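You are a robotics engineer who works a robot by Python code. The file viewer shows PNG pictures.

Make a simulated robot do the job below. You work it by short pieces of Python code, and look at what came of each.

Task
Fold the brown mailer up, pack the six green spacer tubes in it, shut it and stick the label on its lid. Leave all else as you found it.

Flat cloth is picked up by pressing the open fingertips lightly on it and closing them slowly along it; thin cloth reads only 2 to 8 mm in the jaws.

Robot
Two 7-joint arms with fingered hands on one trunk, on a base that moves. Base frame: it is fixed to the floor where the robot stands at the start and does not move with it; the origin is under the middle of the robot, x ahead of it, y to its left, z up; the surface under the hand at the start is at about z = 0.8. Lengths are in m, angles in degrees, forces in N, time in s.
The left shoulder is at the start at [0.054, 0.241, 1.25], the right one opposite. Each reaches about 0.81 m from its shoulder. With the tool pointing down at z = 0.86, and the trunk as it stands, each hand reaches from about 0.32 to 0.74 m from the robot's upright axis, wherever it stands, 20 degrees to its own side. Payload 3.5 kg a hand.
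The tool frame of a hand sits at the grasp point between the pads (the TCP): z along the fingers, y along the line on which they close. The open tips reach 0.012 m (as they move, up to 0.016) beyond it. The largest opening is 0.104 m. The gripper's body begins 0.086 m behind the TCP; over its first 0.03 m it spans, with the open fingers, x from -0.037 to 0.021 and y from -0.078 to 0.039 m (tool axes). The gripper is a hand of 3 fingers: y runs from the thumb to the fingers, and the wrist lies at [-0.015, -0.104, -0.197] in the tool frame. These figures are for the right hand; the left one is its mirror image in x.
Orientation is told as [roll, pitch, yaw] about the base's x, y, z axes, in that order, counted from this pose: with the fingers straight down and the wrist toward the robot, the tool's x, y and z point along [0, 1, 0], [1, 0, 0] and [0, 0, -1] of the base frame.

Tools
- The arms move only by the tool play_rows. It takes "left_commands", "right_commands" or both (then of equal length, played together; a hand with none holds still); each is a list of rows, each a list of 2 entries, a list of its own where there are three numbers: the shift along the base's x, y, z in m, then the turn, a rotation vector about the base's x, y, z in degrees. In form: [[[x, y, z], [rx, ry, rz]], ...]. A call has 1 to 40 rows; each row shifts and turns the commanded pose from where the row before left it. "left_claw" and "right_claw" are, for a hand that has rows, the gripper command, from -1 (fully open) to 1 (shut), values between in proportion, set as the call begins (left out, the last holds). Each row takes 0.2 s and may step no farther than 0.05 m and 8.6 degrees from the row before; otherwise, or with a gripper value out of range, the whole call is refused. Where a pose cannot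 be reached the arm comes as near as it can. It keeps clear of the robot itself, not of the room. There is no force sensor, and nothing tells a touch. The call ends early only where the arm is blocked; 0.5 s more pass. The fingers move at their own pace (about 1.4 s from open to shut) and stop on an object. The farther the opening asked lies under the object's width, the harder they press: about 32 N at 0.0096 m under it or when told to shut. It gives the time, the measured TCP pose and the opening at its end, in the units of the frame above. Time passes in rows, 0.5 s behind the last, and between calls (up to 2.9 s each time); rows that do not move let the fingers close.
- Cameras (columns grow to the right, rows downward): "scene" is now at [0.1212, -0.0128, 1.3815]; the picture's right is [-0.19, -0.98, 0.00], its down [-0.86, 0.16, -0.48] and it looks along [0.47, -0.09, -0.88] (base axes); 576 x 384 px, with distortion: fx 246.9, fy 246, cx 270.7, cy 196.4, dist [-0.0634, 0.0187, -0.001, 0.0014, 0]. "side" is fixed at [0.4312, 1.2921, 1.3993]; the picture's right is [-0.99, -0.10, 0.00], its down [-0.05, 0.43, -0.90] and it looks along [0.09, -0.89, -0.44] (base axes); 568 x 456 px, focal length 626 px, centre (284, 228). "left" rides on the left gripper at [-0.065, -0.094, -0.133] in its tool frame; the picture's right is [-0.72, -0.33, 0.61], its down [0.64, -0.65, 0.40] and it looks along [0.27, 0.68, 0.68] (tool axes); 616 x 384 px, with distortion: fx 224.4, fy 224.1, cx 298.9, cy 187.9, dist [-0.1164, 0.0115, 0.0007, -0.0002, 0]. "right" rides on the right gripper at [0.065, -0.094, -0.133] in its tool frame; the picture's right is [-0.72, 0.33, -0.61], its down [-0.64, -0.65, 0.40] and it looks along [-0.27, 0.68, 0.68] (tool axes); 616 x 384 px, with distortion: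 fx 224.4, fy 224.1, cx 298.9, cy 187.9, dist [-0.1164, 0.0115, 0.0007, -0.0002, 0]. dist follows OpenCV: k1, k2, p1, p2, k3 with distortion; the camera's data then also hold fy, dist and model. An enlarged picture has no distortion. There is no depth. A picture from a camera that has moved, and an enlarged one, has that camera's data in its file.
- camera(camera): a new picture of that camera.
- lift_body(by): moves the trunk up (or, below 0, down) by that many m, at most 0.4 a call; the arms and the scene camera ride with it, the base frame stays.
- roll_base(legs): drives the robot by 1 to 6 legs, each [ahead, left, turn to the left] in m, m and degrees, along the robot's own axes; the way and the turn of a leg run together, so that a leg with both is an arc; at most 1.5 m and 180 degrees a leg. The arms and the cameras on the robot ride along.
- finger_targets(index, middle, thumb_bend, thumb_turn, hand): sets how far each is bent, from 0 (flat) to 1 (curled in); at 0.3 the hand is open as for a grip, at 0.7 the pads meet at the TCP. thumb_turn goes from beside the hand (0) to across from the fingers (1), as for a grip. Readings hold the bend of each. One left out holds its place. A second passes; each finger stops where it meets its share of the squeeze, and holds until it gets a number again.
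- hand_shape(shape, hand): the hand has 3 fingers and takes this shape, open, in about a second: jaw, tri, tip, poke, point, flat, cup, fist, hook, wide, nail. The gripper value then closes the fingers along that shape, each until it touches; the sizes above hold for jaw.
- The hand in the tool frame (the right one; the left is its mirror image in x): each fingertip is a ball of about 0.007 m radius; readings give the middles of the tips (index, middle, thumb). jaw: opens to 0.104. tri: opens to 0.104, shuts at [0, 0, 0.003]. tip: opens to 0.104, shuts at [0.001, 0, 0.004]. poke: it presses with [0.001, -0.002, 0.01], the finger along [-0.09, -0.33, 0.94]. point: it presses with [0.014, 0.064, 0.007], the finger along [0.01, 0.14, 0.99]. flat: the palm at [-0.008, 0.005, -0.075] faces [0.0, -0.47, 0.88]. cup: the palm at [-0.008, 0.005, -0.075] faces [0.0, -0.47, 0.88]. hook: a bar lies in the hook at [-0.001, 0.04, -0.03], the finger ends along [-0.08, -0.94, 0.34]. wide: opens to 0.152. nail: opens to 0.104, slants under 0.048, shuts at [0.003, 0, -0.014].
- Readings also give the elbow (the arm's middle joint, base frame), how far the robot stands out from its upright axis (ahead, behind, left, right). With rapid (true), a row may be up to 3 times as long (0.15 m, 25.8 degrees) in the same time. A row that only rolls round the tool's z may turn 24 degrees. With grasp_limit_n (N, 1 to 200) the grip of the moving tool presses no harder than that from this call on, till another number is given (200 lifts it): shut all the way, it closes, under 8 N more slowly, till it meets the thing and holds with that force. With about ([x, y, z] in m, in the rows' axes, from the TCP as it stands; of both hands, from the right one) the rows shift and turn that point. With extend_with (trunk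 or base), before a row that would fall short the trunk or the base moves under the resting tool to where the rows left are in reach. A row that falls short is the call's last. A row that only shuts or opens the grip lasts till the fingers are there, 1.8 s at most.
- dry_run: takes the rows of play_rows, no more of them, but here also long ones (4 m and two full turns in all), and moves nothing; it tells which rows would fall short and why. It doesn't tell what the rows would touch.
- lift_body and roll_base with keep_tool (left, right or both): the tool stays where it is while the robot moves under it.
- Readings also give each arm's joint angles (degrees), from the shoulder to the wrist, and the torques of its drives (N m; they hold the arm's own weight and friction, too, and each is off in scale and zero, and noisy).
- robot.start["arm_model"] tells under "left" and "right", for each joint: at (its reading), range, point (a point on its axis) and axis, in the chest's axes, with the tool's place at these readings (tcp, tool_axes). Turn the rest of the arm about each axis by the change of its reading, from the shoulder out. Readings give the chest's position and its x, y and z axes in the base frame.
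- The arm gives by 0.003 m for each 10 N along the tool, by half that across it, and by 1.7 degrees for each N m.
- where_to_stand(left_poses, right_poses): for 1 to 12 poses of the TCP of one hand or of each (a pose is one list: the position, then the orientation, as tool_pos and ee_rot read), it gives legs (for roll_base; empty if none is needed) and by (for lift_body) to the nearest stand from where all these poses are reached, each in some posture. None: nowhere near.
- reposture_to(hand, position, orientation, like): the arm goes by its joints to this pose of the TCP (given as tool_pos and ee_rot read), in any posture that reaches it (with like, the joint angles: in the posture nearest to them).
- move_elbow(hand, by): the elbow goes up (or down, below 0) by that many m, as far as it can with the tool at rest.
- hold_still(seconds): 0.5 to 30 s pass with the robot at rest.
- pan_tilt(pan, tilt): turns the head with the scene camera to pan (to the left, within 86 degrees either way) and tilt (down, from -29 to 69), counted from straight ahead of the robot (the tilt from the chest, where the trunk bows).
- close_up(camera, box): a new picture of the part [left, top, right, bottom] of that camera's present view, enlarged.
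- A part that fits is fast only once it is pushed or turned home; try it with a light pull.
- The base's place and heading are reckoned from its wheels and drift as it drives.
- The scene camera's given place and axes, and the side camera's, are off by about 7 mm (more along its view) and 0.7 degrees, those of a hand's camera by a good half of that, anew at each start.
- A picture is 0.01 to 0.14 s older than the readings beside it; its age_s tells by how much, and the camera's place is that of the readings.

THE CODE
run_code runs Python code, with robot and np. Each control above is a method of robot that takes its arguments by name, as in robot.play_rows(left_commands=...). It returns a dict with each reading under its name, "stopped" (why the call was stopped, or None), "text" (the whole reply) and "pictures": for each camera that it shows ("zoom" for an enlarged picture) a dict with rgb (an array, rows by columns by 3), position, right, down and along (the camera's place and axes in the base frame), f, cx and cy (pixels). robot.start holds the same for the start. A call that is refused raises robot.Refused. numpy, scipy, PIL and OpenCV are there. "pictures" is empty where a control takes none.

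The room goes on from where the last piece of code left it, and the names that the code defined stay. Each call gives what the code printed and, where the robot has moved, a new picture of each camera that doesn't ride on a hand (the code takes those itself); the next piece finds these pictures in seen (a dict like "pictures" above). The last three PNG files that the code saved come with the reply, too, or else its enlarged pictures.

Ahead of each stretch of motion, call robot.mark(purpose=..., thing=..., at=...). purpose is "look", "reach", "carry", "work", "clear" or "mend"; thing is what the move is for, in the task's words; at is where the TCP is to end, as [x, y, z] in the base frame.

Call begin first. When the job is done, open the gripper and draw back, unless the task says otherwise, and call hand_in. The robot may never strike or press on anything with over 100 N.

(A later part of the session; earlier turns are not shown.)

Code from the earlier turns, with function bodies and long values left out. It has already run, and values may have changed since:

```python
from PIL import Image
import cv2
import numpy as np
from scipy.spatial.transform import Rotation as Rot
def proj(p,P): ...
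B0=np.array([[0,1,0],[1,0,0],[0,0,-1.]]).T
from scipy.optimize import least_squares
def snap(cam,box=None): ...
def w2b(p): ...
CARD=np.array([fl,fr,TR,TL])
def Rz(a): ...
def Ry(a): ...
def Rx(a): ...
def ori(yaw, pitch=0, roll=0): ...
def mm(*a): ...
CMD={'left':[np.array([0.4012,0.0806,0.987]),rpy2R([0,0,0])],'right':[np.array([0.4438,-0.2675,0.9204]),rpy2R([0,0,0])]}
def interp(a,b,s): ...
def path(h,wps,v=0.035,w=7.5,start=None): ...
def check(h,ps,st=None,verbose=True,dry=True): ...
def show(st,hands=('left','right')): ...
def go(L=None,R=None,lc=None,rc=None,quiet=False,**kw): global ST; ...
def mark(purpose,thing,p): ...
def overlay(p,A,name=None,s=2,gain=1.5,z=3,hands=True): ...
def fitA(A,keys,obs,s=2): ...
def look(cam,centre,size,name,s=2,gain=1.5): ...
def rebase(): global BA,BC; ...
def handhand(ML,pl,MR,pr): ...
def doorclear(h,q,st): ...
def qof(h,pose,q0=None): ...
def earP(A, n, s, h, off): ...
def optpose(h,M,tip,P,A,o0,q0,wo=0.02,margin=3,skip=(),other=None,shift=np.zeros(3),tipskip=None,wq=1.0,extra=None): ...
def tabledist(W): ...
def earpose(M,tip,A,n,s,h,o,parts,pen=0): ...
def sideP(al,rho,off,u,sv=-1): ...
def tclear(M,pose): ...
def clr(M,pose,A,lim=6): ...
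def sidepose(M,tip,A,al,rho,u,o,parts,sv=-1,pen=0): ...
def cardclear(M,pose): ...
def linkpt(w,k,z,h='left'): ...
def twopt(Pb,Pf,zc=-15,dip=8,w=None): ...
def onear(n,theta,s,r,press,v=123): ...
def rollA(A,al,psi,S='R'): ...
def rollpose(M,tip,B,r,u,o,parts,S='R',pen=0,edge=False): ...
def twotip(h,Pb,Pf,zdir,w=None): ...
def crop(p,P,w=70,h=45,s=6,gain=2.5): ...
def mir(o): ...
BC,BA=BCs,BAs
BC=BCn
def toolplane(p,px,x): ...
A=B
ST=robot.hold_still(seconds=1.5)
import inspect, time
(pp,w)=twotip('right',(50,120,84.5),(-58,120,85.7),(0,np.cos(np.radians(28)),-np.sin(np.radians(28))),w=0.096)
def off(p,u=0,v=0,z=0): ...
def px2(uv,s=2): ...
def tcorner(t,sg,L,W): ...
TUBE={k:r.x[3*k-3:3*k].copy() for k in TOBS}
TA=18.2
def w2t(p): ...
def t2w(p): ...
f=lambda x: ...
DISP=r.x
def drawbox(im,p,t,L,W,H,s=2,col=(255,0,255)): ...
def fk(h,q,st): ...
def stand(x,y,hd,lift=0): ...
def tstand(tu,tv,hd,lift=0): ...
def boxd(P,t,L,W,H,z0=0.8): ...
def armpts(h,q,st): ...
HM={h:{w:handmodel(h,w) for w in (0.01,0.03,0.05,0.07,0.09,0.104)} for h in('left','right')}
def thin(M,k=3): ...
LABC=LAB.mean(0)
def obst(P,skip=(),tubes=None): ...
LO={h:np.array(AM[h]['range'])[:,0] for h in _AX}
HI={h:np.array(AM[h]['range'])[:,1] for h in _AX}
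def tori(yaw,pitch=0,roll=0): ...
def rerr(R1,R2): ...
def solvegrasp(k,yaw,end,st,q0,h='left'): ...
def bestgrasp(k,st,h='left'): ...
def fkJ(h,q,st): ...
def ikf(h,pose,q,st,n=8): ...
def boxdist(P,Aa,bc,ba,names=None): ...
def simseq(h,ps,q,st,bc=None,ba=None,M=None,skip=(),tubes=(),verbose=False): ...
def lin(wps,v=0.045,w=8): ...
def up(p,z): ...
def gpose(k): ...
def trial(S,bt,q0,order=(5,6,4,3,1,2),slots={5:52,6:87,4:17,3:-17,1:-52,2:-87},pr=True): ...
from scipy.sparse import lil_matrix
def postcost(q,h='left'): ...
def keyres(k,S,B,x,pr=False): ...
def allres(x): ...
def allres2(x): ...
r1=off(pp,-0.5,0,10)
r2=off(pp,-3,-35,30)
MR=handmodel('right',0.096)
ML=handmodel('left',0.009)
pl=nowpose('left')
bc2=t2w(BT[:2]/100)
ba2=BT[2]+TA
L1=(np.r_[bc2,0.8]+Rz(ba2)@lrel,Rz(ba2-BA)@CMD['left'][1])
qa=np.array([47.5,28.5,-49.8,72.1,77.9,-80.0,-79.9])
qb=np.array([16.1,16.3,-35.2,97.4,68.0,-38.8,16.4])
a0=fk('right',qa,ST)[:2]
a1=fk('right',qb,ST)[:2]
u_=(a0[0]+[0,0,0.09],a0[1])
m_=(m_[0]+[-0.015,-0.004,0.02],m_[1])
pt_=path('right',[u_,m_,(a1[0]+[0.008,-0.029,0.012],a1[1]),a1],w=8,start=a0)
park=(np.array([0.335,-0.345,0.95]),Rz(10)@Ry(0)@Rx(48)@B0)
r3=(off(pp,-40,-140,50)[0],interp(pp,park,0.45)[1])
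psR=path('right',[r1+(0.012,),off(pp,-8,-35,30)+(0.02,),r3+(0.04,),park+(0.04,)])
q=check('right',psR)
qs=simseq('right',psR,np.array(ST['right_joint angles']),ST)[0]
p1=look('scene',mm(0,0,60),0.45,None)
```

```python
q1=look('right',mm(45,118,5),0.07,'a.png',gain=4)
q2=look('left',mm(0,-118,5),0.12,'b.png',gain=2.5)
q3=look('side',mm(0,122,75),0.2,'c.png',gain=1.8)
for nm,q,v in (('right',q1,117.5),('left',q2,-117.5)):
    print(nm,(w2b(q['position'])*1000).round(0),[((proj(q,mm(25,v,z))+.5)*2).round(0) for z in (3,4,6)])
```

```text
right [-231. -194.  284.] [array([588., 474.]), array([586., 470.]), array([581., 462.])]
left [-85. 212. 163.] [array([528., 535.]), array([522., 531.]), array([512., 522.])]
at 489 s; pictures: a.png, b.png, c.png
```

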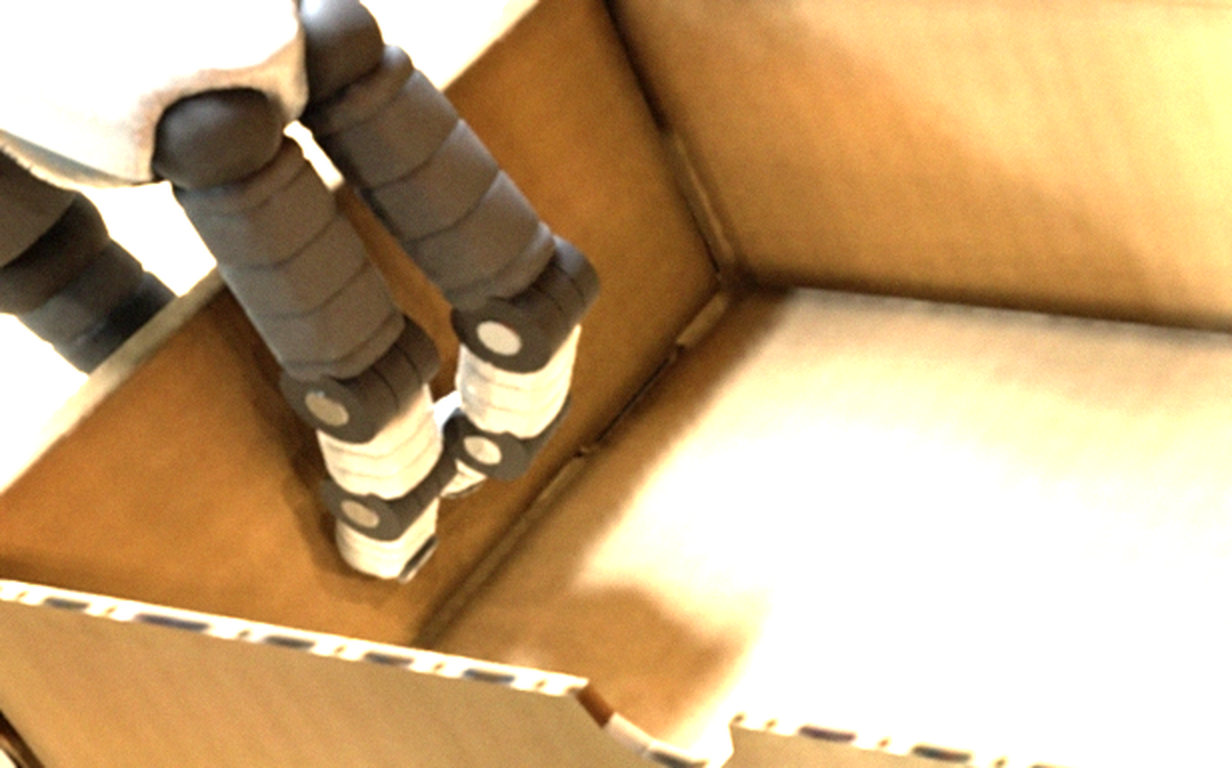

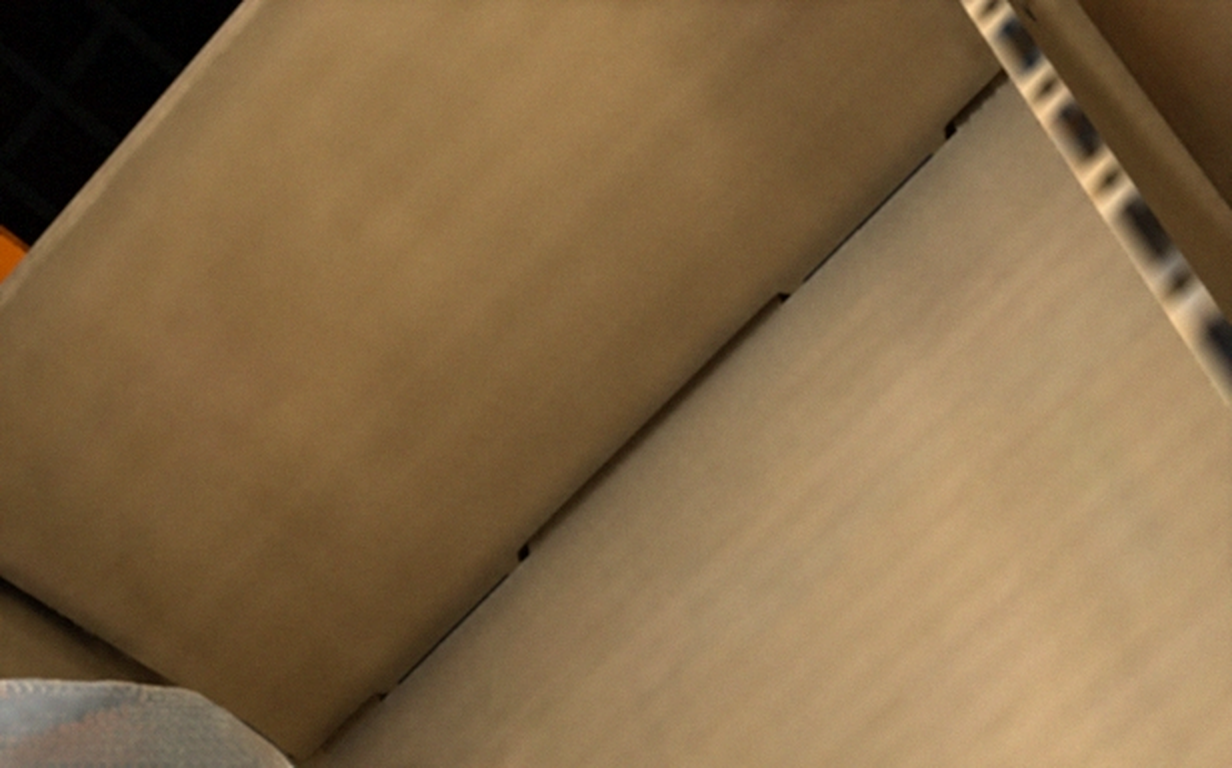

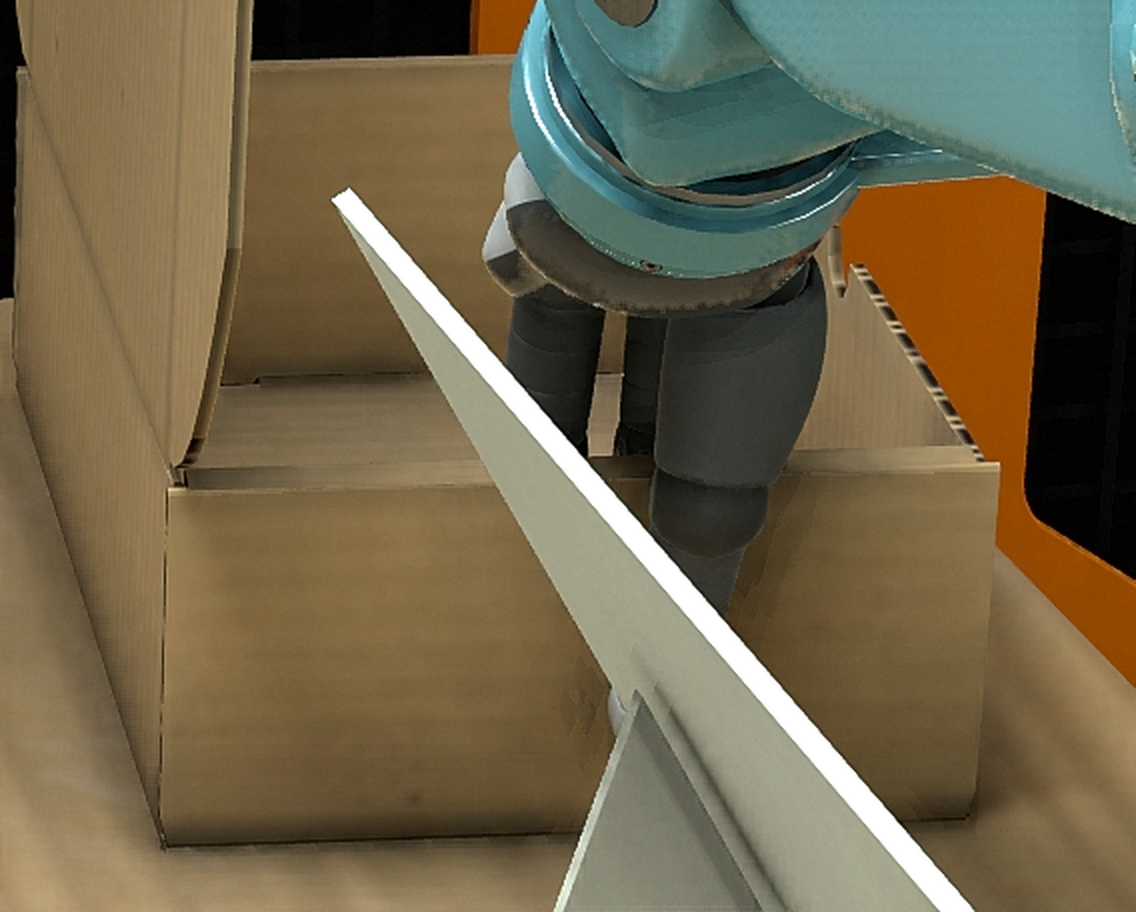

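```python
psL=path('left',[L1],v=0.012,w=3)
mark('carry','mailer',L1[0]); go(L=psL)
BCo,BAo=BC.copy(),BA; BC,BA=bc2.copy(),ba2; show(ST,['left'])
p1=look('scene',mm(20,0,120),0.62,None); overlay(p1,A,'a.png',gain=1.6)
p2=look('side',mm(0,0,140),0.5,None); overlay(p2,A,'b.png');
```

```text
left tcp(box) [106.3 143.1  33.5] dev [ 1.4  0.  -0.5] rotdev [ 0.1  0.2 -0.1] w 0.0096 jaw [0.67, 0.69, 0.69, 1.0]
    tips(box) [[95.1, 136.2, 29.3], [111.7, 127.0, 33.3], [111.4, 150.0, 30.9]] q [65.7, 15.9, -73.0, 45.5, 102.2, -70.4, -87.3]
left tcp(box) [-12.5 126.9  33.5] dev [ 1.2  0.7 -0.5] rotdev [ 0.1  0.2 -0.1] w 0.0096 jaw [0.67, 0.69, 0.69, 1.0]
    tips(box) [[-18.7, 115.3, 29.3], [0.2, 115.8, 33.3], [-11.6, 135.5, 30.9]] q [65.7, 15.9, -73.0, 45.5, 102.2, -70.4, -87.3]
at 491 s; pictures: scene, side, a.png, b.png
```

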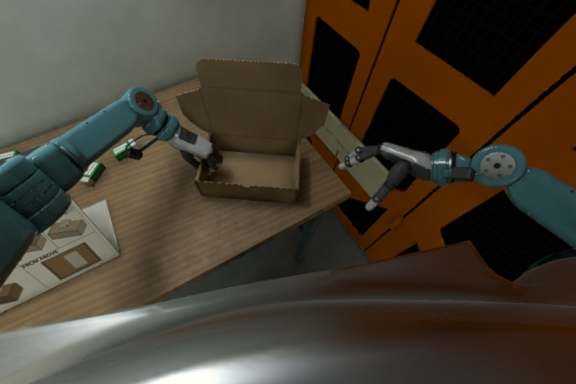

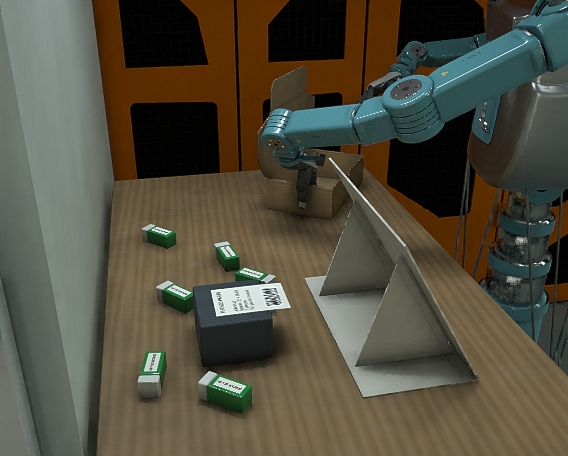

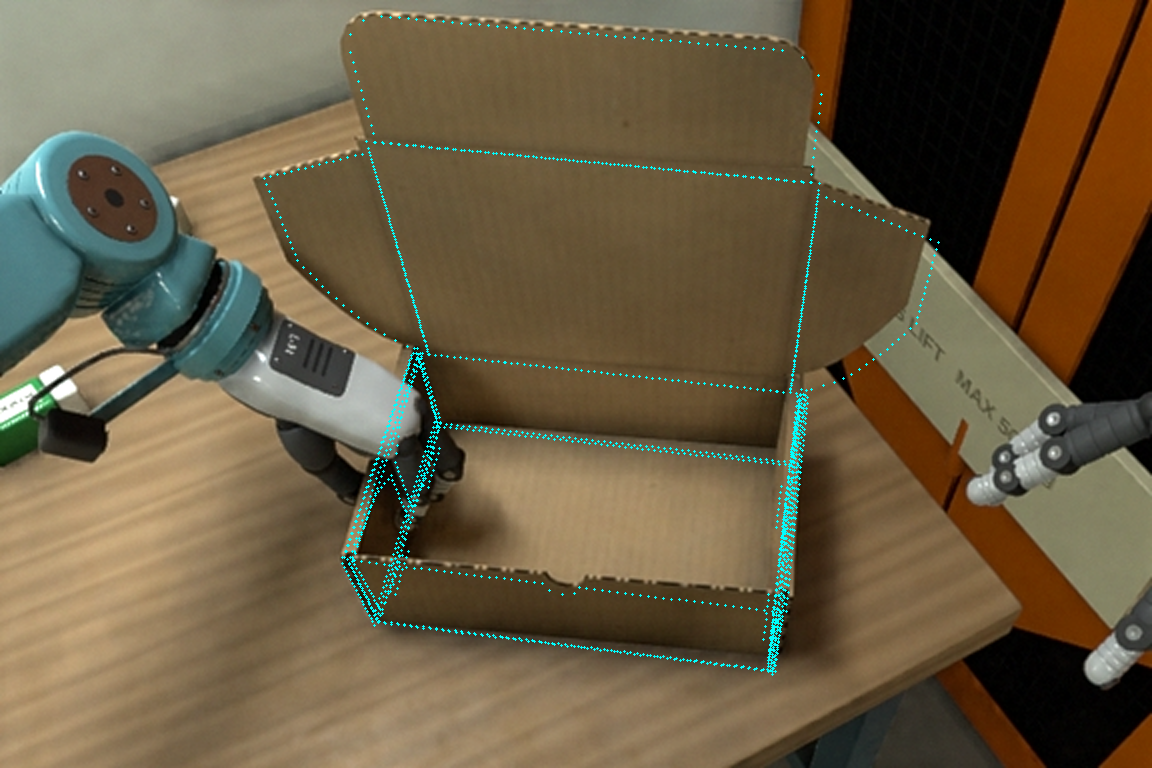

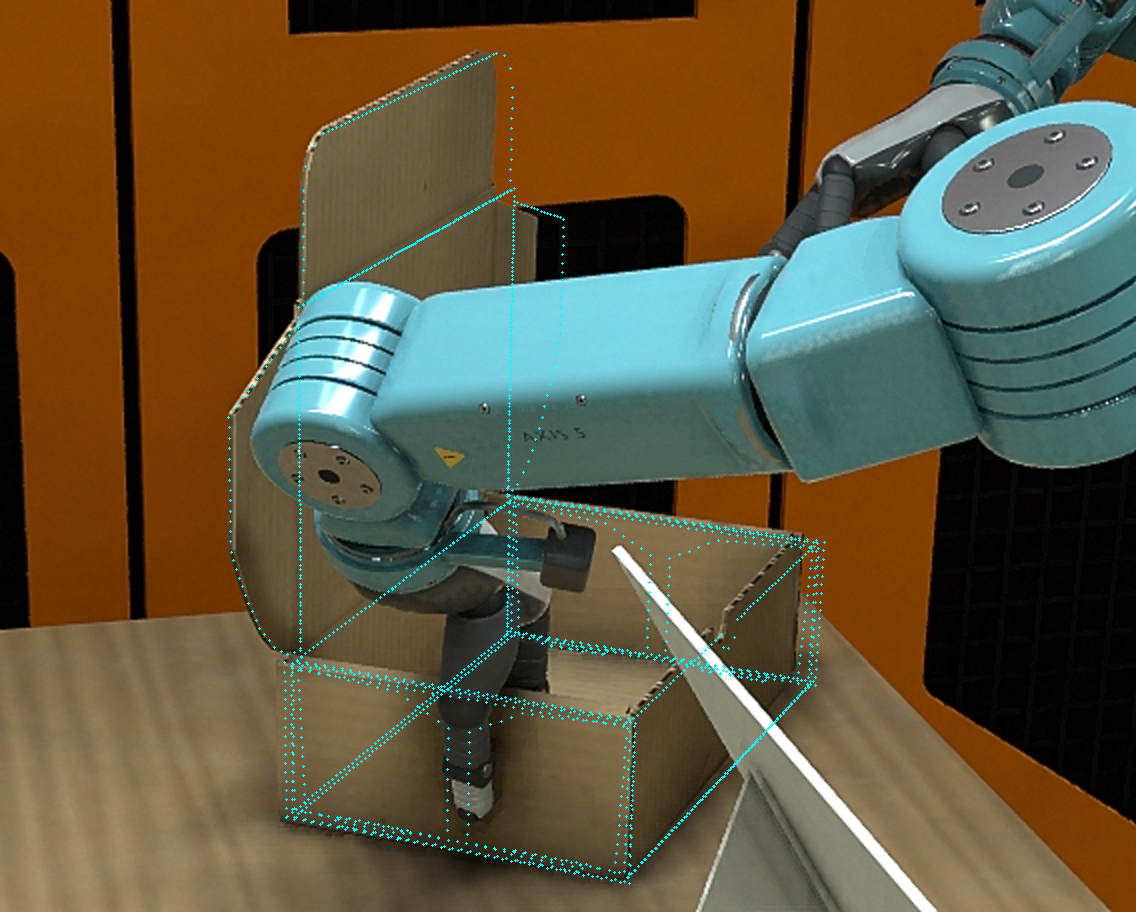

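```python
obs=[(p1,'dL',(276.5,178),(254,178)),(p1,'dR',(276.5,-178),(931,220)),(p1,'lid',(305.4,-114.3),(812,168)),(p1,'lid',(305.4,114.3),(357,139)),(p1,'F',(-151.3,122.3),(349,557)),(p1,'base',(-79,125.5),(374,620)),(p1,'base',(-79,-125.5),(773,655)),(p1,'F',(-151.3,-122.3),(788,592)),
(p2,'oL',(80.5,198.3),(280,661)),(p2,'oL',(-80.5,198.3),(627,717)),(p2,'oL',(80.5,125.5),(283,817)),(p2,'oL',(-80.5,125.5),(624,880)),(p2,'dL',(276.5,178),(231,413)),(p2,'dR',(276.5,-178),(535,214))]
A.update(fitA(A,['u','v','yaw'],obs)); rebase()
def OB(c,R,half,name,m=1.0): return (np.array(c,float),np.array(R,float),np.array(half,float),name)
def boxobs(bc=None,ba=None,lid=True):
    bc=BC if bc is None else bc; ba=BA if ba is None else ba; R=Rz(ba); o=np.r_[bc,0.8]; L=[]
    parts=[('F',(-79,-125,0),(-76,125,75)),('B',(76,-125,0),(80,125,77)),('L',(-80,117.5,0),(80,128,77)),('R',(-80,-128,0),(80,-117.5,77))]
    if lid: parts+=[('lid',(76,-114,75),(81,114,296)),('dust',(76,-178,95),(81,178,222))]
    for n,a,b in parts: a,b=np.array(a)/1000,np.array(b)/1000; L.append(OB(o+R@(a+b)/2,R,(b-a)/2,'box'+n))
    return L
def roomobs(tubes=()):
    a=CARD[0]; e1=CARD[1]-a; e2=CARD[3]-a; l1,l2=np.linalg.norm(e1),np.linalg.norm(e2); e1=e1/l1; e2=e2-e1*(e2@e1); e2/=np.linalg.norm(e2)
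    L=[OB(CARD.mean(0),np.c_[e1,e2,np.cross(e1,e2)],(l1/2,l2/2,0.003),'card'),OB(np.r_[t2w([0.49,0.268]),0.87],Rz(TA),(0.035,0.13,0.07),'ribs'),
       OB(np.r_[DISP[:2],0.835],Rz(DISP[2]),(DISP[3]/2,DISP[4]/2,0.035),'disp'),OB(np.r_[LABC[:2],0.87],Rz(18),(0.058,0.039,0.002),'label'),OB(np.r_[t2w([1.43,0]),1.0],Rz(TA),(0.5,3,2),'wall')]
    for k in tubes: L.append(OB(np.r_[TUBE[k][:2],0.815],Rz(TUBE[k][2]),(0.035,0.015,0.015),'T%d'%k))
    return L
class World:
    def __init__(s,L): s.c=np.array([o[0] for o in L]); s.R=np.array([o[1] for o in L]); s.h=np.array([o[2] for o in L]); s.n=[o[3] for o in L]; s.isbox=np.array([n.startswith('box') or n[0]=='T' for n in s.n])
    def d(s,P):
        q=np.abs((P[None]-s.c[:,None])@s.R)-s.h[:,None]; return np.linalg.norm(np.maximum(q,0),axis=2)+np.minimum(q.max(2),0)
def withtube(M,end):
    T=np.array([[0,a,4] if end else [a,0,4] for a in (-22,-8,8,22)],float); return (np.r_[M[0],['tube']*4],np.r_[M[1],T],np.r_[M[2],[18]*4])
def clears(h,q,st,W,M):
    p,R,pts,P,r=armpts(h,q,st); D=W.d(np.r_[P,p+M[1]@R.T/1000])-np.r_[r,M[2]/1000]
    return p,R,D[:,:14].min(1),D[:,14:].min(1)
def track(h,ps,q,st,W,M,verbose=False):
    o=dict(err=0,arm=9,hand=9,room=9,q4=180,lim=99,dq=0); Q=[]; cur=fk(h,q,st)[:2]
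    for p in ps:
        q0=q
        for s_ in (0.25,0.5,0.75,1): q,e=ikf(h,interp(cur,p,s_),q,st)
        cur=p; Q.append(q); _,_,ca,ch=clears(h,q,st,W,M); cr=np.where(W.isbox,9,ch)
        if ca.min()<o['arm']: o['arm']=ca.min(); o['ka']=W.n[ca.argmin()]
        if ch.min()<o['hand']: o['hand']=ch.min(); o['kh']=W.n[ch.argmin()]
        if cr.min()<o['room']: o['room']=cr.min(); o['kr']=W.n[cr.argmin()]
        o['err']=max(o['err'],e); o['q4']=min(o['q4'],q[3]); o['lim']=min(o['lim'],np.minimum(q-LO[h],HI[h]-q).min()); o['dq']=max(o['dq'],np.abs(q-q0).max())
        if verbose: print(w2t(p[0]).round(3),q.round(0),'e%.1f'%e,W.n[ca.argmin()],round(ca.min(),3),W.n[ch.argmin()],round(ch.min(),3))
    return q,{k:(round(float(v),3) if not isinstance(v,str) else v) for k,v in o.items()},Q
def nullv(h,q,st):
    J=fkJ(h,q,st)[2]; n=np.array([(-1)**i*np.linalg.det(np.delete(J,i,1)) for i in range(7)]); return n/np.linalg.norm(n)
from scipy.interpolate import CubicSpline
def plan(h,q0,st,W,M,goal,N=7,tiltw=(0.3,0.2),free0=False,qg=None,marm=0.06,mhand=0.035,extra=None,nfev=40):
    """goal(t)->pose for tilt t (2 numbers); path of least joint motion with no self-motion"""
    q0=np.array(q0,float)
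    if qg is None:
        qg=q0; a=fk(h,q0,st)[:2]; g=goal(np.zeros(2))
        for s_ in np.linspace(0,1,30): qg,_=ikf(h,interp(a,g,s_),qg,st)
    x0=np.r_[np.linspace(q0,qg,N+1)[1:].ravel(),0,0]
    def f(x):
        Q=np.r_[[q0],x[:-2].reshape(N,7)]; t=x[-2:]; o=[]; pp_=fk(h,q0,st)[0]
        for i in range(1,N+1):
            q=Q[i]; p,R,ca,ch=clears(h,q,st,W,M); d=q-Q[i-1]; qm=(q+Q[i-1])/2; _,_,ca2,ch2=clears(h,qm,st,W,M)
            mh=mhand*(0.55 if i in(1,N) else 1)
            o.append(np.r_[d*0.12,(p-pp_)*110,nullv(h,qm,st)@d*(0.0 if free0 else 3),np.maximum(0,marm-np.minimum(ca,ca2))*400,np.maximum(0,mh-np.minimum(ch,ch2))*500,max(0,0.885-p[2])*500,
                max(0,30-q[3])*.5,np.maximum(0,LO[h]+12-q)*.6,np.maximum(0,q-HI[h]+12)*.6]); pp_=p
        g=goal(t); e,tr=rerr(R,g[1]); o.append(np.r_[(p-g[0])*2000,e*6,tr*50,t*np.array(tiltw),extra(q) if extra else 0])
        return o
    o=f(x0); n=len(o[0]); Sp=lil_matrix((n*N+len(o[-1]),len(x0)),dtype=int)
    for i in range(N): Sp[n*i:n*i+n,max(0,7*i-7):7*i+7]=1
    Sp[n*N:,-9:]=1; Sp=Sp.tocsc()
    from scipy.optimize._numdiff import approx_derivative, group_columns
    gr=group_columns(Sp); F=lambda x:np.concatenate(f(x))
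    s=least_squares(F,x0,jac=lambda x:approx_derivative(F,x,method='2-point',abs_step=1e-3,sparsity=(Sp,gr)).toarray(),max_nfev=nfev,ftol=1e-3)
    return np.r_[[q0],s.x[:-2].reshape(N,7)],s.x[-2:],s.cost
def rowsof(h,Q,st,v=0.042,w=7.5,dq=11,first=None,last=None):
    cs=CubicSpline(np.arange(len(Q)),Q,bc_type='natural'); S=np.linspace(0,len(Q)-1,121); qq=cs(S); P=[fk(h,q,st)[:2] for q in qq]
    c=np.r_[0,np.cumsum([max(np.linalg.norm(b[0]-a[0])/v,np.degrees(Rot.from_matrix(b[1]@a[1].T).magnitude())/w,np.abs(qb-qa).max()/dq) for a,b,qa,qb in zip(P[:-1],P[1:],qq[:-1],qq[1:])])]
    n=int(np.ceil(c[-1])); ss=np.interp(np.arange(1,n+1)/n*c[-1],c,S); out=[]
    for i,s_ in enumerate(ss):
        p,R=fk(h,cs(s_),st)[:2]; a=(i+1)/n
        for ref,Pe,wt in ((first,P[0],1-a),(last,P[-1],a)):
            if ref is not None: p=p+(ref[0]-Pe[0])*wt; R=Rot.from_rotvec(Rot.from_matrix(ref[1]@Pe[1].T).as_rotvec()*wt).as_matrix()@R
        out.append((p,R))
    if last is not None: out[-1]=last
    return out
def swivel(h,q,st,deg):
    pose=fk(h,q,st)[:2]; q=np.array(q,float)
    for i in range(int(abs(deg))): q,_=ikf(h,pose,q+np.sign(deg)*nullv(h,q,st),st)
    return q
q=np.array(ST['left_joint angles'])
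for d in (-60,-30,0,30,60): qq=swivel('left',q,ST,d); print(d,qq.round(0),w2t(fk('left',qq,ST)[2][3]).round(3))
```

```text
{'u': 6.3, 'v': 1.3, 'yaw': 2.3} res [0.8 1.6 0.2 1.1 0.8 0.8 3.8 2.3 2.3 3.1 2.5 1.4 3.7 1.8]
box at [ 0.4991 -0.1388] -16.5
-60 [  80.   15. -113.   45.  141.  -57.  -96.] [0.38  0.071 1.162]
-30 [ 73.  17. -93.  45. 121. -63. -90.] [0.372 0.08  1.137]
0 [ 66.  16. -73.  46. 102. -70. -87.] [0.36 0.08 1.11]
30 [ 59.  12. -52.  45.  83. -79. -87.] [0.345 0.071 1.086]
60 [ 54.   7. -32.  45.  65. -87. -89.] [0.328 0.053 1.068]
at 491 s; pictures: none, as the robot has not moved
```

```python
MO={True:thin(HM['left'][0.09],3),False:thin(HM['left'][0.05],3)}; MC={True:withtube(thin(HM['left'][0.07],3),True),False:withtube(thin(HM['left'][0.03],3),False)}
def gyaw(k,near): a=TUBE[k][2]-TA; j=round((near-a)/90); return a+90*j,j%2==0
def vert(p,z,n): return [(np.r_[p[0][:2],zz],p[1]) for zz in np.linspace(p[0][2],z,n+1)[1:]]
def trip(q,st,k,near,slot,pyaw,left,pr=True,prevend=True):
    yaw,end=gyaw(k,near); tw=(0.9,0.45) if end else (0.45,0.3)
    W=World(roomobs([j for j in left if j!=k])+boxobs())
    goal=lambda t:(np.r_[TUBE[k][:2],0.885],tori(yaw,t[0],t[1]))
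    Q,t,c=plan('left',q,st,W,MO[end],goal,tiltw=tw); ps=rowsof('left',Q,st,last=goal(t)); ps+=vert(goal(t),0.819,3)
    qg,r1,_=track('left',ps,q,st,W,MO[end]); n1=len(ps)
    ps=vert(ps[-1],0.875,2); q2,_,_=track('left',ps,qg,st,W,MC[end])
    g2=lambda tt:(mm(-4,slot,125),ori(pyaw,t[0],t[1]))
    Q,_,c2=plan('left',q2,st,W,MC[end],g2); ps=rowsof('left',Q,st,last=g2(0))+vert(g2(0),0.823,3)
    qp,r2,_=track('left',ps,q2,st,W,MC[end]); n2=len(ps)
    q3,_,_=track('left',vert(ps[-1],0.905,3),qp,st,W,MO[end])
    if pr: print(k,'yaw %.0f'%yaw,'end' if end else 'width','tilt',t.round(0),qg.round(0),n1,'c%.0f'%c,r1,'\n      ',qp.round(0),n2,'c%.0f'%c2,r2)
    return q3,c+c2
ql,_,_=track('left',vert(CMD['left'],0.93,4),np.array(ST['left_joint angles']),ST,World(roomobs()),MO[False]); print(ql.round(0))
def runseq(S,d,seq):
    st=tstand(*S); q=swivel('left',ql,ST,d); left=[1,2,3,4,5,6]; tot=0; print(S,d,q.round(0))
    for k,near,slot,pyaw in seq: q,c=trip(q,st,k,near,slot,pyaw,left); left.remove(k); tot+=c
    print('total',tot)
t0=time.time()
runseq((0.045,0.10,-52,0),-30,[(3,-133,52,-90),(5,-10,-17,-90),(6,-39,87,0),(4,-48,17,0),(2,-79,-52,0),(1,-45,-87,0)])
print(time.time()-t0)
```

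```text
[ 73.  24. -72.  63. 103. -75. -73.]
(0.045, 0.1, -52, 0) -30 [ 83.  25. -92.  63. 120. -66. -77.]
3 yaw -133 width tilt [-1.  1.] [  59.   73.  -90.   66.  138.  -61. -114.] 15 c202 {'err': 0.078, 'arm': 0.012, 'hand': 0.007, 'room': 0.049, 'q4': 65.656, 'lim': 26.232, 'dq': 10.139, 'ka': 'boxlid', 'kh': 'boxlid', 'kr': 'disp'} 
       [ 71.  30. -94.  70. 101. -38. -46.] 13 c210 {'err': 0.006, 'arm': 0.017, 'hand': 0.018, 'room': 0.078, 'q4': 70.167, 'lim': 33.873, 'dq': 7.521, 'ka': 'boxdust', 'kh': 'boxL', 'kr': 'card'}
5 yaw -10 width tilt [-1.  2.] [  54.   81. -107.   48.  145.  -11.  -20.] 21 c443 {'err': 0.098, 'arm': 0.053, 'hand': 0.02, 'room': 0.029, 'q4': 47.989, 'lim': 18.794, 'dq': 15.82, 'ka': 'boxlid', 'kh': 'boxL', 'kr': 'wall'} 
       [ 73.  19. -96.  61.  99. -37. -42.] 23 c613 {'err': 0.098, 'arm': 0.024, 'hand': 0.026, 'room': 0.028, 'q4': 61.123, 'lim': 38.679, 'dq': 6.938, 'ka': 'boxlid', 'kh': 'boxlid', 'kr': 'disp'}
6 yaw -39 end tilt [-0.  3.] [ 132.  120. -146.   60.  121.  -35.  -63.] 23 c565 {'err': 0.099, 'arm': 0.011, 'hand': 0.015, 'room': 0.017, 'q4': 59.805, 'lim': 1.292, 'dq': 24.339, 'ka': 'card', 'kh': 'boxL', 'kr': 'disp'} 
       [  77.   26. -109.   92.   31.  -73.  105.] 20 c455 {'err': 0.002, 'arm': 0.062, 'hand': 0.011, 'room': 0.019, 'q4': 74.29, 'lim': 21.192, 'dq': 9.784, 'ka': 'card', 'kh': 'boxL', 'kr': 'disp'}
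4 yaw -48 end tilt [-0.  6.] [  70.   77. -109.   69.  104.  -10.  -12.] 15 c231 {'err': 0.068, 'arm': 0.084, 'hand': 0.017, 'room': 0.017, 'q4': 68.593, 'lim': 31.268, 'dq': 10.258, 'ka': 'card', 'kh': 'disp', 'kr': 'disp'} 
       [  80.   10. -114.   77.   41.  -73.  105.] 17 c300 {'err': 0.098, 'arm': 0.099, 'hand': 0.018, 'room': 0.05, 'q4': 77.337, 'lim': 29.78, 'dq': 10.619, 'ka': 'boxF', 'kh': 'boxlid', 'kr': 'disp'}
2 yaw -79 end tilt [-1.  6.] [  78.   70. -114.   83.  103.  -13.  -28.] 16 c175 {'err': 0.095, 'arm': 0.071, 'hand': 0.021, 'room': 0.065, 'q4': 82.768, 'lim': 30.523, 'dq': 10.826, 'ka': 'card', 'kh': 'boxlid', 'kr': 'card'} 
       [  77.   -3. -111.   58.   45.  -71.   98.] 30 c235 {'err': 0.088, 'arm': 0.066, 'hand': 0.017, 'room': 0.066, 'q4': 58.453, 'lim': 18.231, 'dq': 8.926, 'ka': 'boxlid', 'kh': 'boxlid', 'kr': 'card'}
1 yaw -45 end tilt [-0.  0.] [ 69.  29. -91.  11. 114. -29. -23.] 43 c1690 {'err': 5.441, 'arm': 0.036, 'hand': -0.018, 'room': 0.052, 'q4': 11.047, 'lim': 9.047, 'dq': 12.455, 'ka': 'card', 'kh': 'boxdust', 'kr': 'wall'} 
       [ 68.  -2. -77.   3. 110. -47.  -4.] 27 c2390 {'err': 177.529, 'arm': -0.048, 'hand': -0.043, 'room': 0.063, 'q4': 3.268, 'lim': 1.268, 'dq': 15.91, 'ka': 'boxdust', 'kh': 'boxdust', 'kr': 'wall'}
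total 7508.25603970764
16.92640209197998
at 491 s; pictures: none, as the robot has not moved
```

```python
pr=snap('right'); pl_=snap('left'); sd=look('side',np.array([0.0,-0.108,0.8]),0.7,None)
def circ(im,p,c,r,col,s=2):
    P=np.array([np.r_[c[0]+r*np.cos(a),c[1]+r*np.sin(a),c[2]] for a in np.linspace(0,6.283,90)])
    ok=(P-p['position'])@p['along']>0.05
    for q in (proj(p,P[ok])+.5)*s-.5:
        if np.all(np.abs(q)<5000): cv2.circle(im,(int(q[0]),int(q[1])),1,col,-1)
for nm,p in (('a.png',pr),('b.png',pl_),('c.png',sd)):
    im=overlay(p,None,gain=1.8); circ(im,p,(0,-0.108,0.8),0.15,(255,0,0)); circ(im,p,(0,-0.108,0.8),0.19,(255,255,0)); circ(im,p,(0,-0.108,0.05),0.24,(0,255,0)); Image.fromarray(im).save(nm)
```

```text
at 491 s; pictures: a.png, b.png, c.png
```

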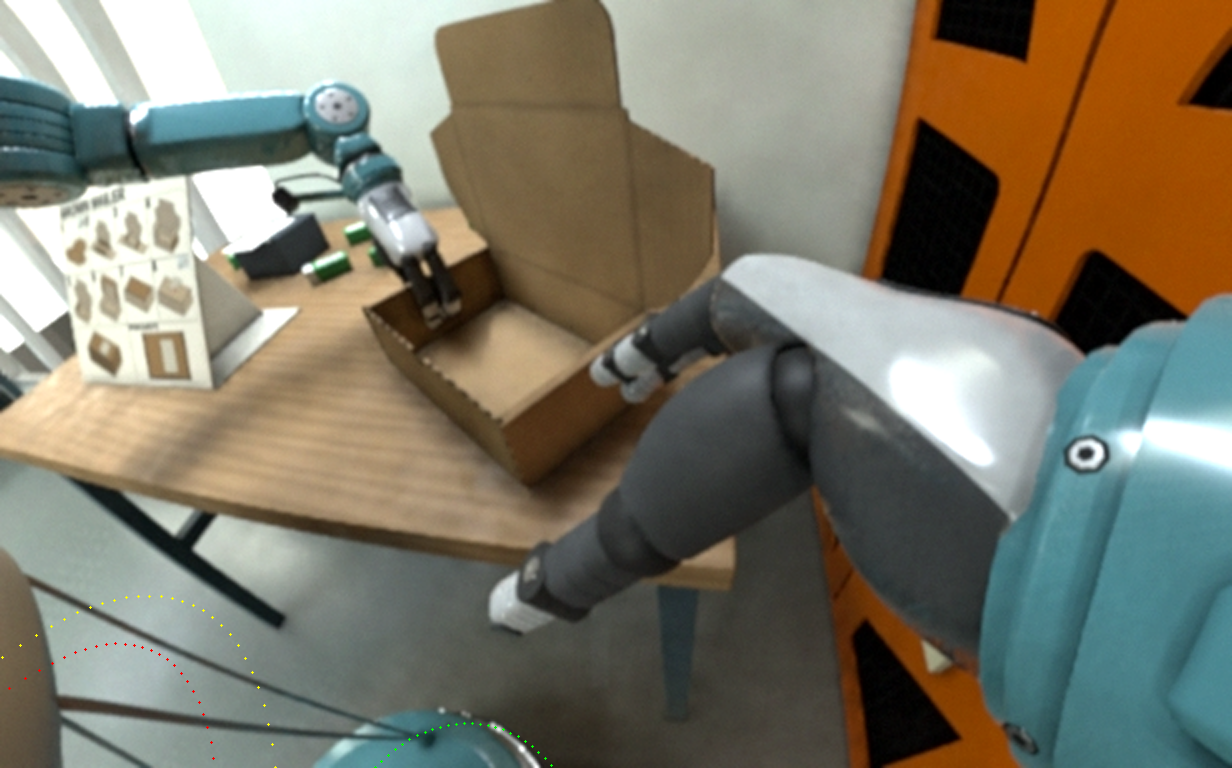

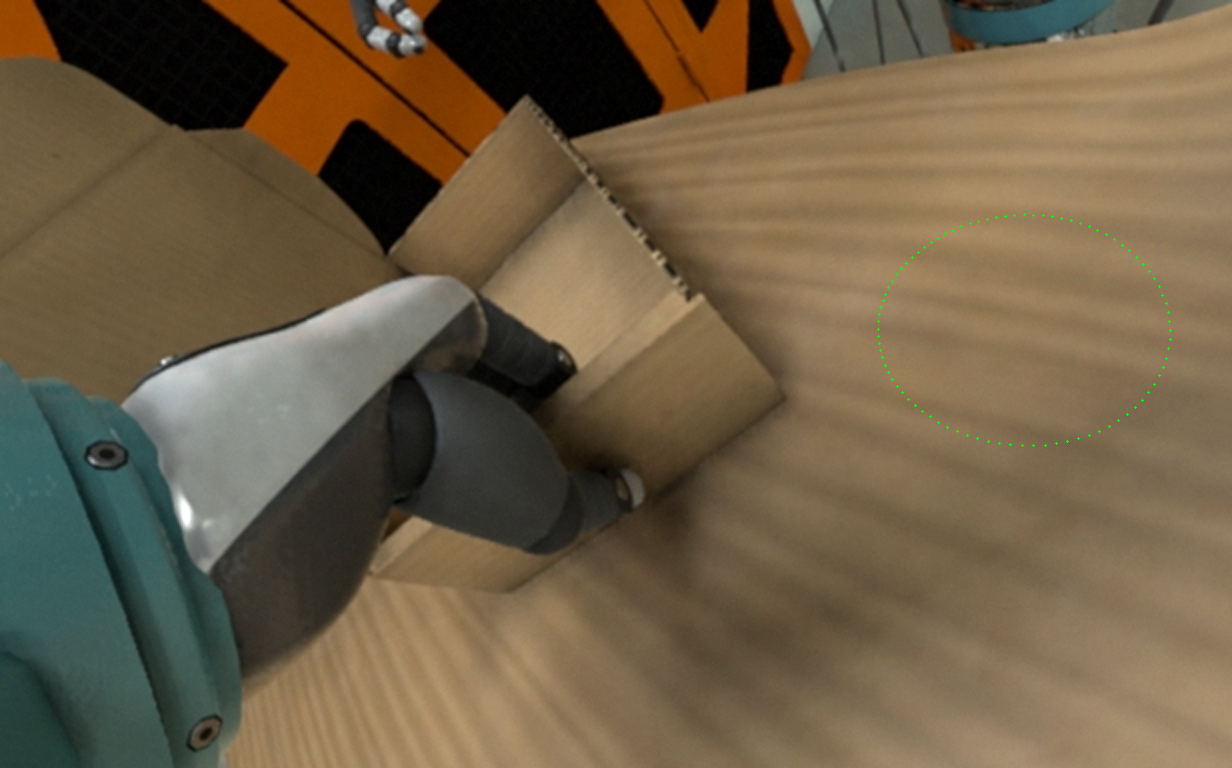

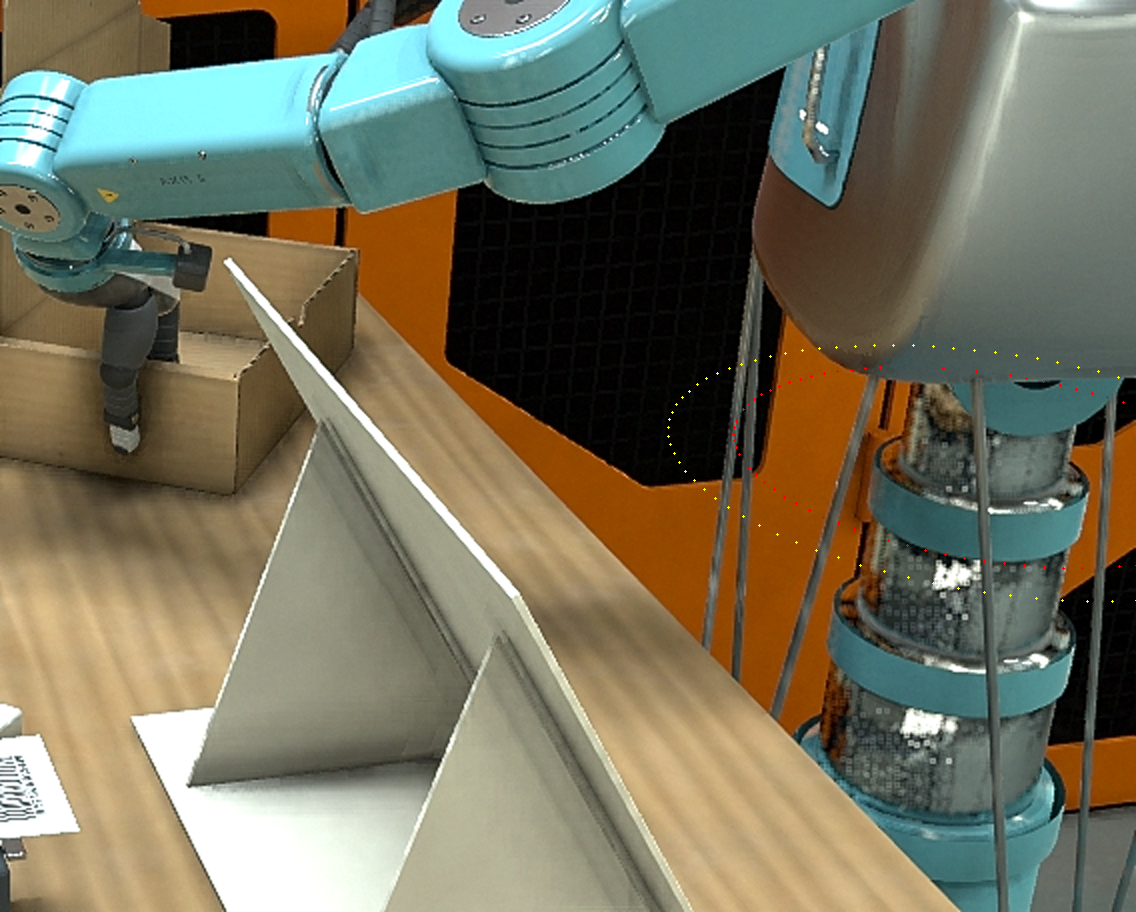

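```python
def trip(q,st,k,near,slot,pyaw,left,pr=True):
    yaw,end=gyaw(k,near); tw=(0.9,0.45) if end else (0.45,0.3)
    W=World(roomobs([j for j in left if j!=k])+boxobs())
    goal=lambda t:(np.r_[TUBE[k][:2],0.885],tori(yaw,t[0],t[1]))
    Q,t,c=plan('left',q,st,W,MO[end],goal,tiltw=tw,extra=lambda q:max(0,56-q[3])*1.5); ps=rowsof('left',Q,st,last=goal(t)); ps+=vert(goal(t),0.819,3)
    qg,r1,_=track('left',ps,q,st,W,MO[end]); n1=len(ps)
    ps=vert(ps[-1],0.875,2); q2,_,_=track('left',ps,qg,st,W,MC[end])
    g2=lambda tt:(mm(-8,slot,125),ori(pyaw,t[0],t[1]))
    Q,_,c2=plan('left',q2,st,W,MC[end],g2); ps=rowsof('left',Q,st,last=g2(0))+vert(g2(0),0.823,3)
    qp,r2,_=track('left',ps,q2,st,W,MC[end]); n2=len(ps)
    q3,_,_=track('left',vert(ps[-1],0.905,3),qp,st,W,MO[end])
    f=lambda r:'e%.1f arm %.3f %s hand %.3f %s room %.3f %s q4 %.0f lim %.0f dq %.0f'%(r['err'],r['arm'],r['ka'],r['hand'],r['kh'],r['room'],r['kr'],r['q4'],r['lim'],r['dq'])
    if pr: print(k,'yaw %.0f'%yaw,'end' if end else 'width','tilt',t.round(0),qg.round(0),n1,'c%.0f'%c,f(r1),'\n                            ',qp.round(0),n2,'c%.0f'%c2,f(r2))
    return q3,c+c2
t0=time.time()
seq=[(3,-133,70,-90),(5,-10,0,-90),(6,-39,87,0),(4,-48,17,0),(2,-79,-52,0),(1,-45,-87,0)]
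seq=[(3,-133,87,-90),(5,-10,17,-90),(6,-39,52,0),(4,-48,-17,0),(2,-79,-52,0),(1,-45,-87,0)]
runseq((0.06,0.04,-52,0),-20,seq); runseq((0.06,0.04,-42,0),-20,seq); runseq((0.06,0.07,-62,0),-20,seq)
print(time.time()-t0)
```

```text
(0.06, 0.04, -52, 0) -20 [ 79.  25. -85.  63. 114. -69. -75.]
3 yaw -133 width tilt [-1. -2.] [  50.   80.  -85.   69.  139.  -63. -118.] 17 c356 e0.1 arm -0.018 boxlid hand -0.038 boxlid room 0.051 disp q4 69 lim 25 dq 10 
                             [ 62.  47. -86.  89.  93. -41. -42.] 12 c139 e0.0 arm 0.013 boxdust hand -0.015 boxL room 0.080 card q4 82 lim 33 dq 9
5 yaw -10 width tilt [-1.  4.] [ 16.  83. -69.  44. 163. -14. -43.] 20 c397 e1.4 arm 0.060 boxdust hand 0.016 boxL room 0.025 disp q4 44 lim 1 dq 26 
                             [-64. 146.  24. 114. -49. -11. 131.] 22 c634 e104.1 arm 0.051 boxlid hand 0.015 boxF room 0.022 disp q4 64 lim 1 dq 75
6 yaw -39 end tilt [-5. -0.] [-36.  58.  41.  41. 110. -54. -70.] 22 c523 e0.0 arm 0.007 card hand 0.016 disp room 0.016 disp q4 41 lim 5 dq 8 
                             [ 16.   5. -27. 103. -13. -87.  43.] 41 c712 e11.6 arm 0.031 card hand 0.017 boxF room 0.022 disp q4 43 lim 1 dq 11
4 yaw -48 end tilt [-4.  2.] [ -3.  72. -11.  66.  95. -33. -28.] 34 c422 e9.0 arm 0.035 card hand 0.016 boxL room 0.017 disp q4 66 lim 1 dq 18 
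                             [-65. 145.  36. 116.  44. -32. 121.] 19 c655 e145.2 arm 0.091 boxlid hand 0.015 boxlid room 0.052 disp q4 82 lim 1 dq 10
2 yaw -79 end tilt [-0.  1.] [-65. 125.  -4.  86.  76.  25.  25.] 18 c432 e15.2 arm 0.081 boxlid hand -0.012 boxlid room 0.076 card q4 86 lim 1 dq 36 
                             [-65. 144.  23. 121. 161.  35.  -7.] 23 c2778 e183.6 arm 0.066 boxdust hand -0.017 boxlid room 0.079 card q4 96 lim 1 dq 11
1 yaw -45 end tilt [3. 4.] [-65. 141.   2.  79. 163.   9. -18.] 26 c422 e73.3 arm 0.086 card hand -0.009 boxlid room 0.064 wall q4 72 lim 1 dq 39 
                             [-64. 144.  24. 122. 161.  36. -10.] 24 c3306 e214.8 arm 0.095 card hand -0.016 boxdust room 0.095 wall q4 80 lim 2 dq 10
total 10777.948448090054
(0.06, 0.04, -42, 0) -20 [ 79.  25. -85.  63. 114. -69. -75.]
3 yaw -133 width tilt [-0. -1.] [  58.   65.  -82.   61.  128.  -70. -113.] 13 c133 e0.1 arm 0.061 card hand 0.021 boxdust room 0.050 disp q4 61 lim 36 dq 9 
                             [ 67.  32. -90.  78.  98. -43. -49.] 12 c132 e0.0 arm 0.017 boxdust hand -0.015 boxL room 0.078 card q4 75 lim 40 dq 8
5 yaw -10 width tilt [1. 1.] [ 48.  74. -86.  41. 134. -17. -25.] 21 c396 e0.1 arm 0.058 boxdust hand 0.018 boxL room 0.025 disp q4 41 lim 30 dq 9 
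                             [ 68.  22. -91.  73.  92. -40. -42.] 21 c566 e0.0 arm 0.024 boxdust hand 0.026 disp room 0.026 disp q4 62 lim 45 dq 8
6 yaw -39 end tilt [-2.  7.] [  99.   95. -146.   66.  163.  -17.  -81.] 21 c512 e17.3 arm 0.048 card hand 0.017 disp room 0.017 disp q4 64 lim 1 dq 18 
                             [  77.   13. -111.   90.   34.  -77.  101.] 22 c510 e0.1 arm 0.071 card hand 0.016 boxF room 0.022 disp q4 69 lim 15 dq 10
4 yaw -48 end tilt [-0.  5.] [ 58.  70. -87.  64. 108. -20. -28.] 18 c268 e0.0 arm 0.064 card hand 0.017 disp room 0.017 disp q4 64 lim 28 dq 11 
                             [ 63.   4. -93.  79.  22. -82.  90.] 20 c334 e0.1 arm 0.069 card hand 0.015 boxF room 0.051 disp q4 78 lim 20 dq 10
2 yaw -79 end tilt [-1.  3.] [ 60.  65. -87.  80. 103. -26. -39.] 17 c191 e0.1 arm 0.051 card hand 0.018 boxlid room 0.056 card q4 80 lim 25 dq 11 
                             [  69.   -3. -101.   71.   29.  -78.   96.] 16 c222 e0.1 arm 0.073 card hand 0.015 boxF room 0.064 card q4 71 lim 20 dq 11
1 yaw -45 end tilt [6. 5.] [ 70.  33. -94.  36.  79. -20.   9.] 38 c484 e0.1 arm 0.041 card hand -0.009 boxdust room 0.054 wall q4 27 lim 24 dq 11 
                             [  72.  -13. -110.   61.   31.  -77.  102.] 48 c834 e0.1 arm 0.066 card hand -0.017 boxlid room 0.084 wall q4 58 lim 2 dq 10
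total 4581.125860367654
(0.06, 0.07, -62, 0) -20 [ 79.  25. -85.  63. 114. -69. -75.]
3 yaw -133 width tilt [ 3. -5.] [  51.   85. -100.   65.  159.  -64. -128.] 29 c1185 e0.1 arm 0.009 boxlid hand -0.017 boxlid room 0.050 disp q4 28 lim 1 dq 11 
                             [ 61.  57. -89.  90. 109. -33. -51.] 12 c138 e0.0 arm 0.006 boxdust hand -0.015 boxL room 0.086 ribs q4 80 lim 17 dq 9
5 yaw -10 width tilt [-1.  4.] [  85.   99. -146.   60.  163.   -3.  -35.] 21 c398 e17.8 arm 0.058 boxdust hand 0.020 boxL room 0.020 disp q4 58 lim 1 dq 15 
                             [-65. 146.  21. 108. 126.   7. -36.] 22 c604 e66.7 arm 0.036 boxlid hand 0.018 disp room 0.018 disp q4 71 lim 1 dq 14
6 yaw -39 end tilt [-0.  2.] [-28.  85. -83.  49.  85.  57.  51.] 29 c601 e0.1 arm 0.033 boxlid hand -0.001 boxL room 0.018 disp q4 49 lim 3 dq 11 
                             [-80. 131.  26. 116. 163.  45. -21.] 28 c2196 e106.5 arm 0.050 card hand -0.018 boxdust room 0.011 disp q4 67 lim -14 dq 21
4 yaw -48 end tilt [ 2. -5.] [-80.  90.  22.  65.  30.  24.  77.] 19 c473 e6.9 arm 0.031 card hand 0.000 boxdust room 0.015 disp q4 65 lim -14 dq 73 
                             [-80. 145.  42. 110.  30. -50. 137.] 26 c1225 e66.2 arm 0.055 boxlid hand -0.020 boxlid room 0.063 disp q4 75 lim -14 dq 30
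2 yaw -79 end tilt [-1.  2.] [-80.  91.  36.  91. 145.  -9. -69.] 22 c223 e0.1 arm 0.089 card hand 0.013 boxlid room 0.077 card q4 91 lim -14 dq 26 
                             [-80. 145.  47. 108.  38. -48. 127.] 31 c579 e93.2 arm 0.072 card hand 0.010 boxlid room 0.066 card q4 98 lim -14 dq 15
1 yaw -45 end tilt [1. 3.] [-80. 134.   7.  61. 110.   6.  39.] 31 c615 e8.1 arm 0.114 boxlid hand -0.010 boxdust room 0.053 wall q4 61 lim -14 dq 32 
                             [-80. 145.  51. 105.  45. -44. 118.] 36 c1181 e119.5 arm 0.079 boxlid hand 0.007 boxlid room 0.069 wall q4 71 lim -14 dq 14
total 9418.407641058478
58.97028660774231
at 491 s; pictures: none, as the robot has not moved
```

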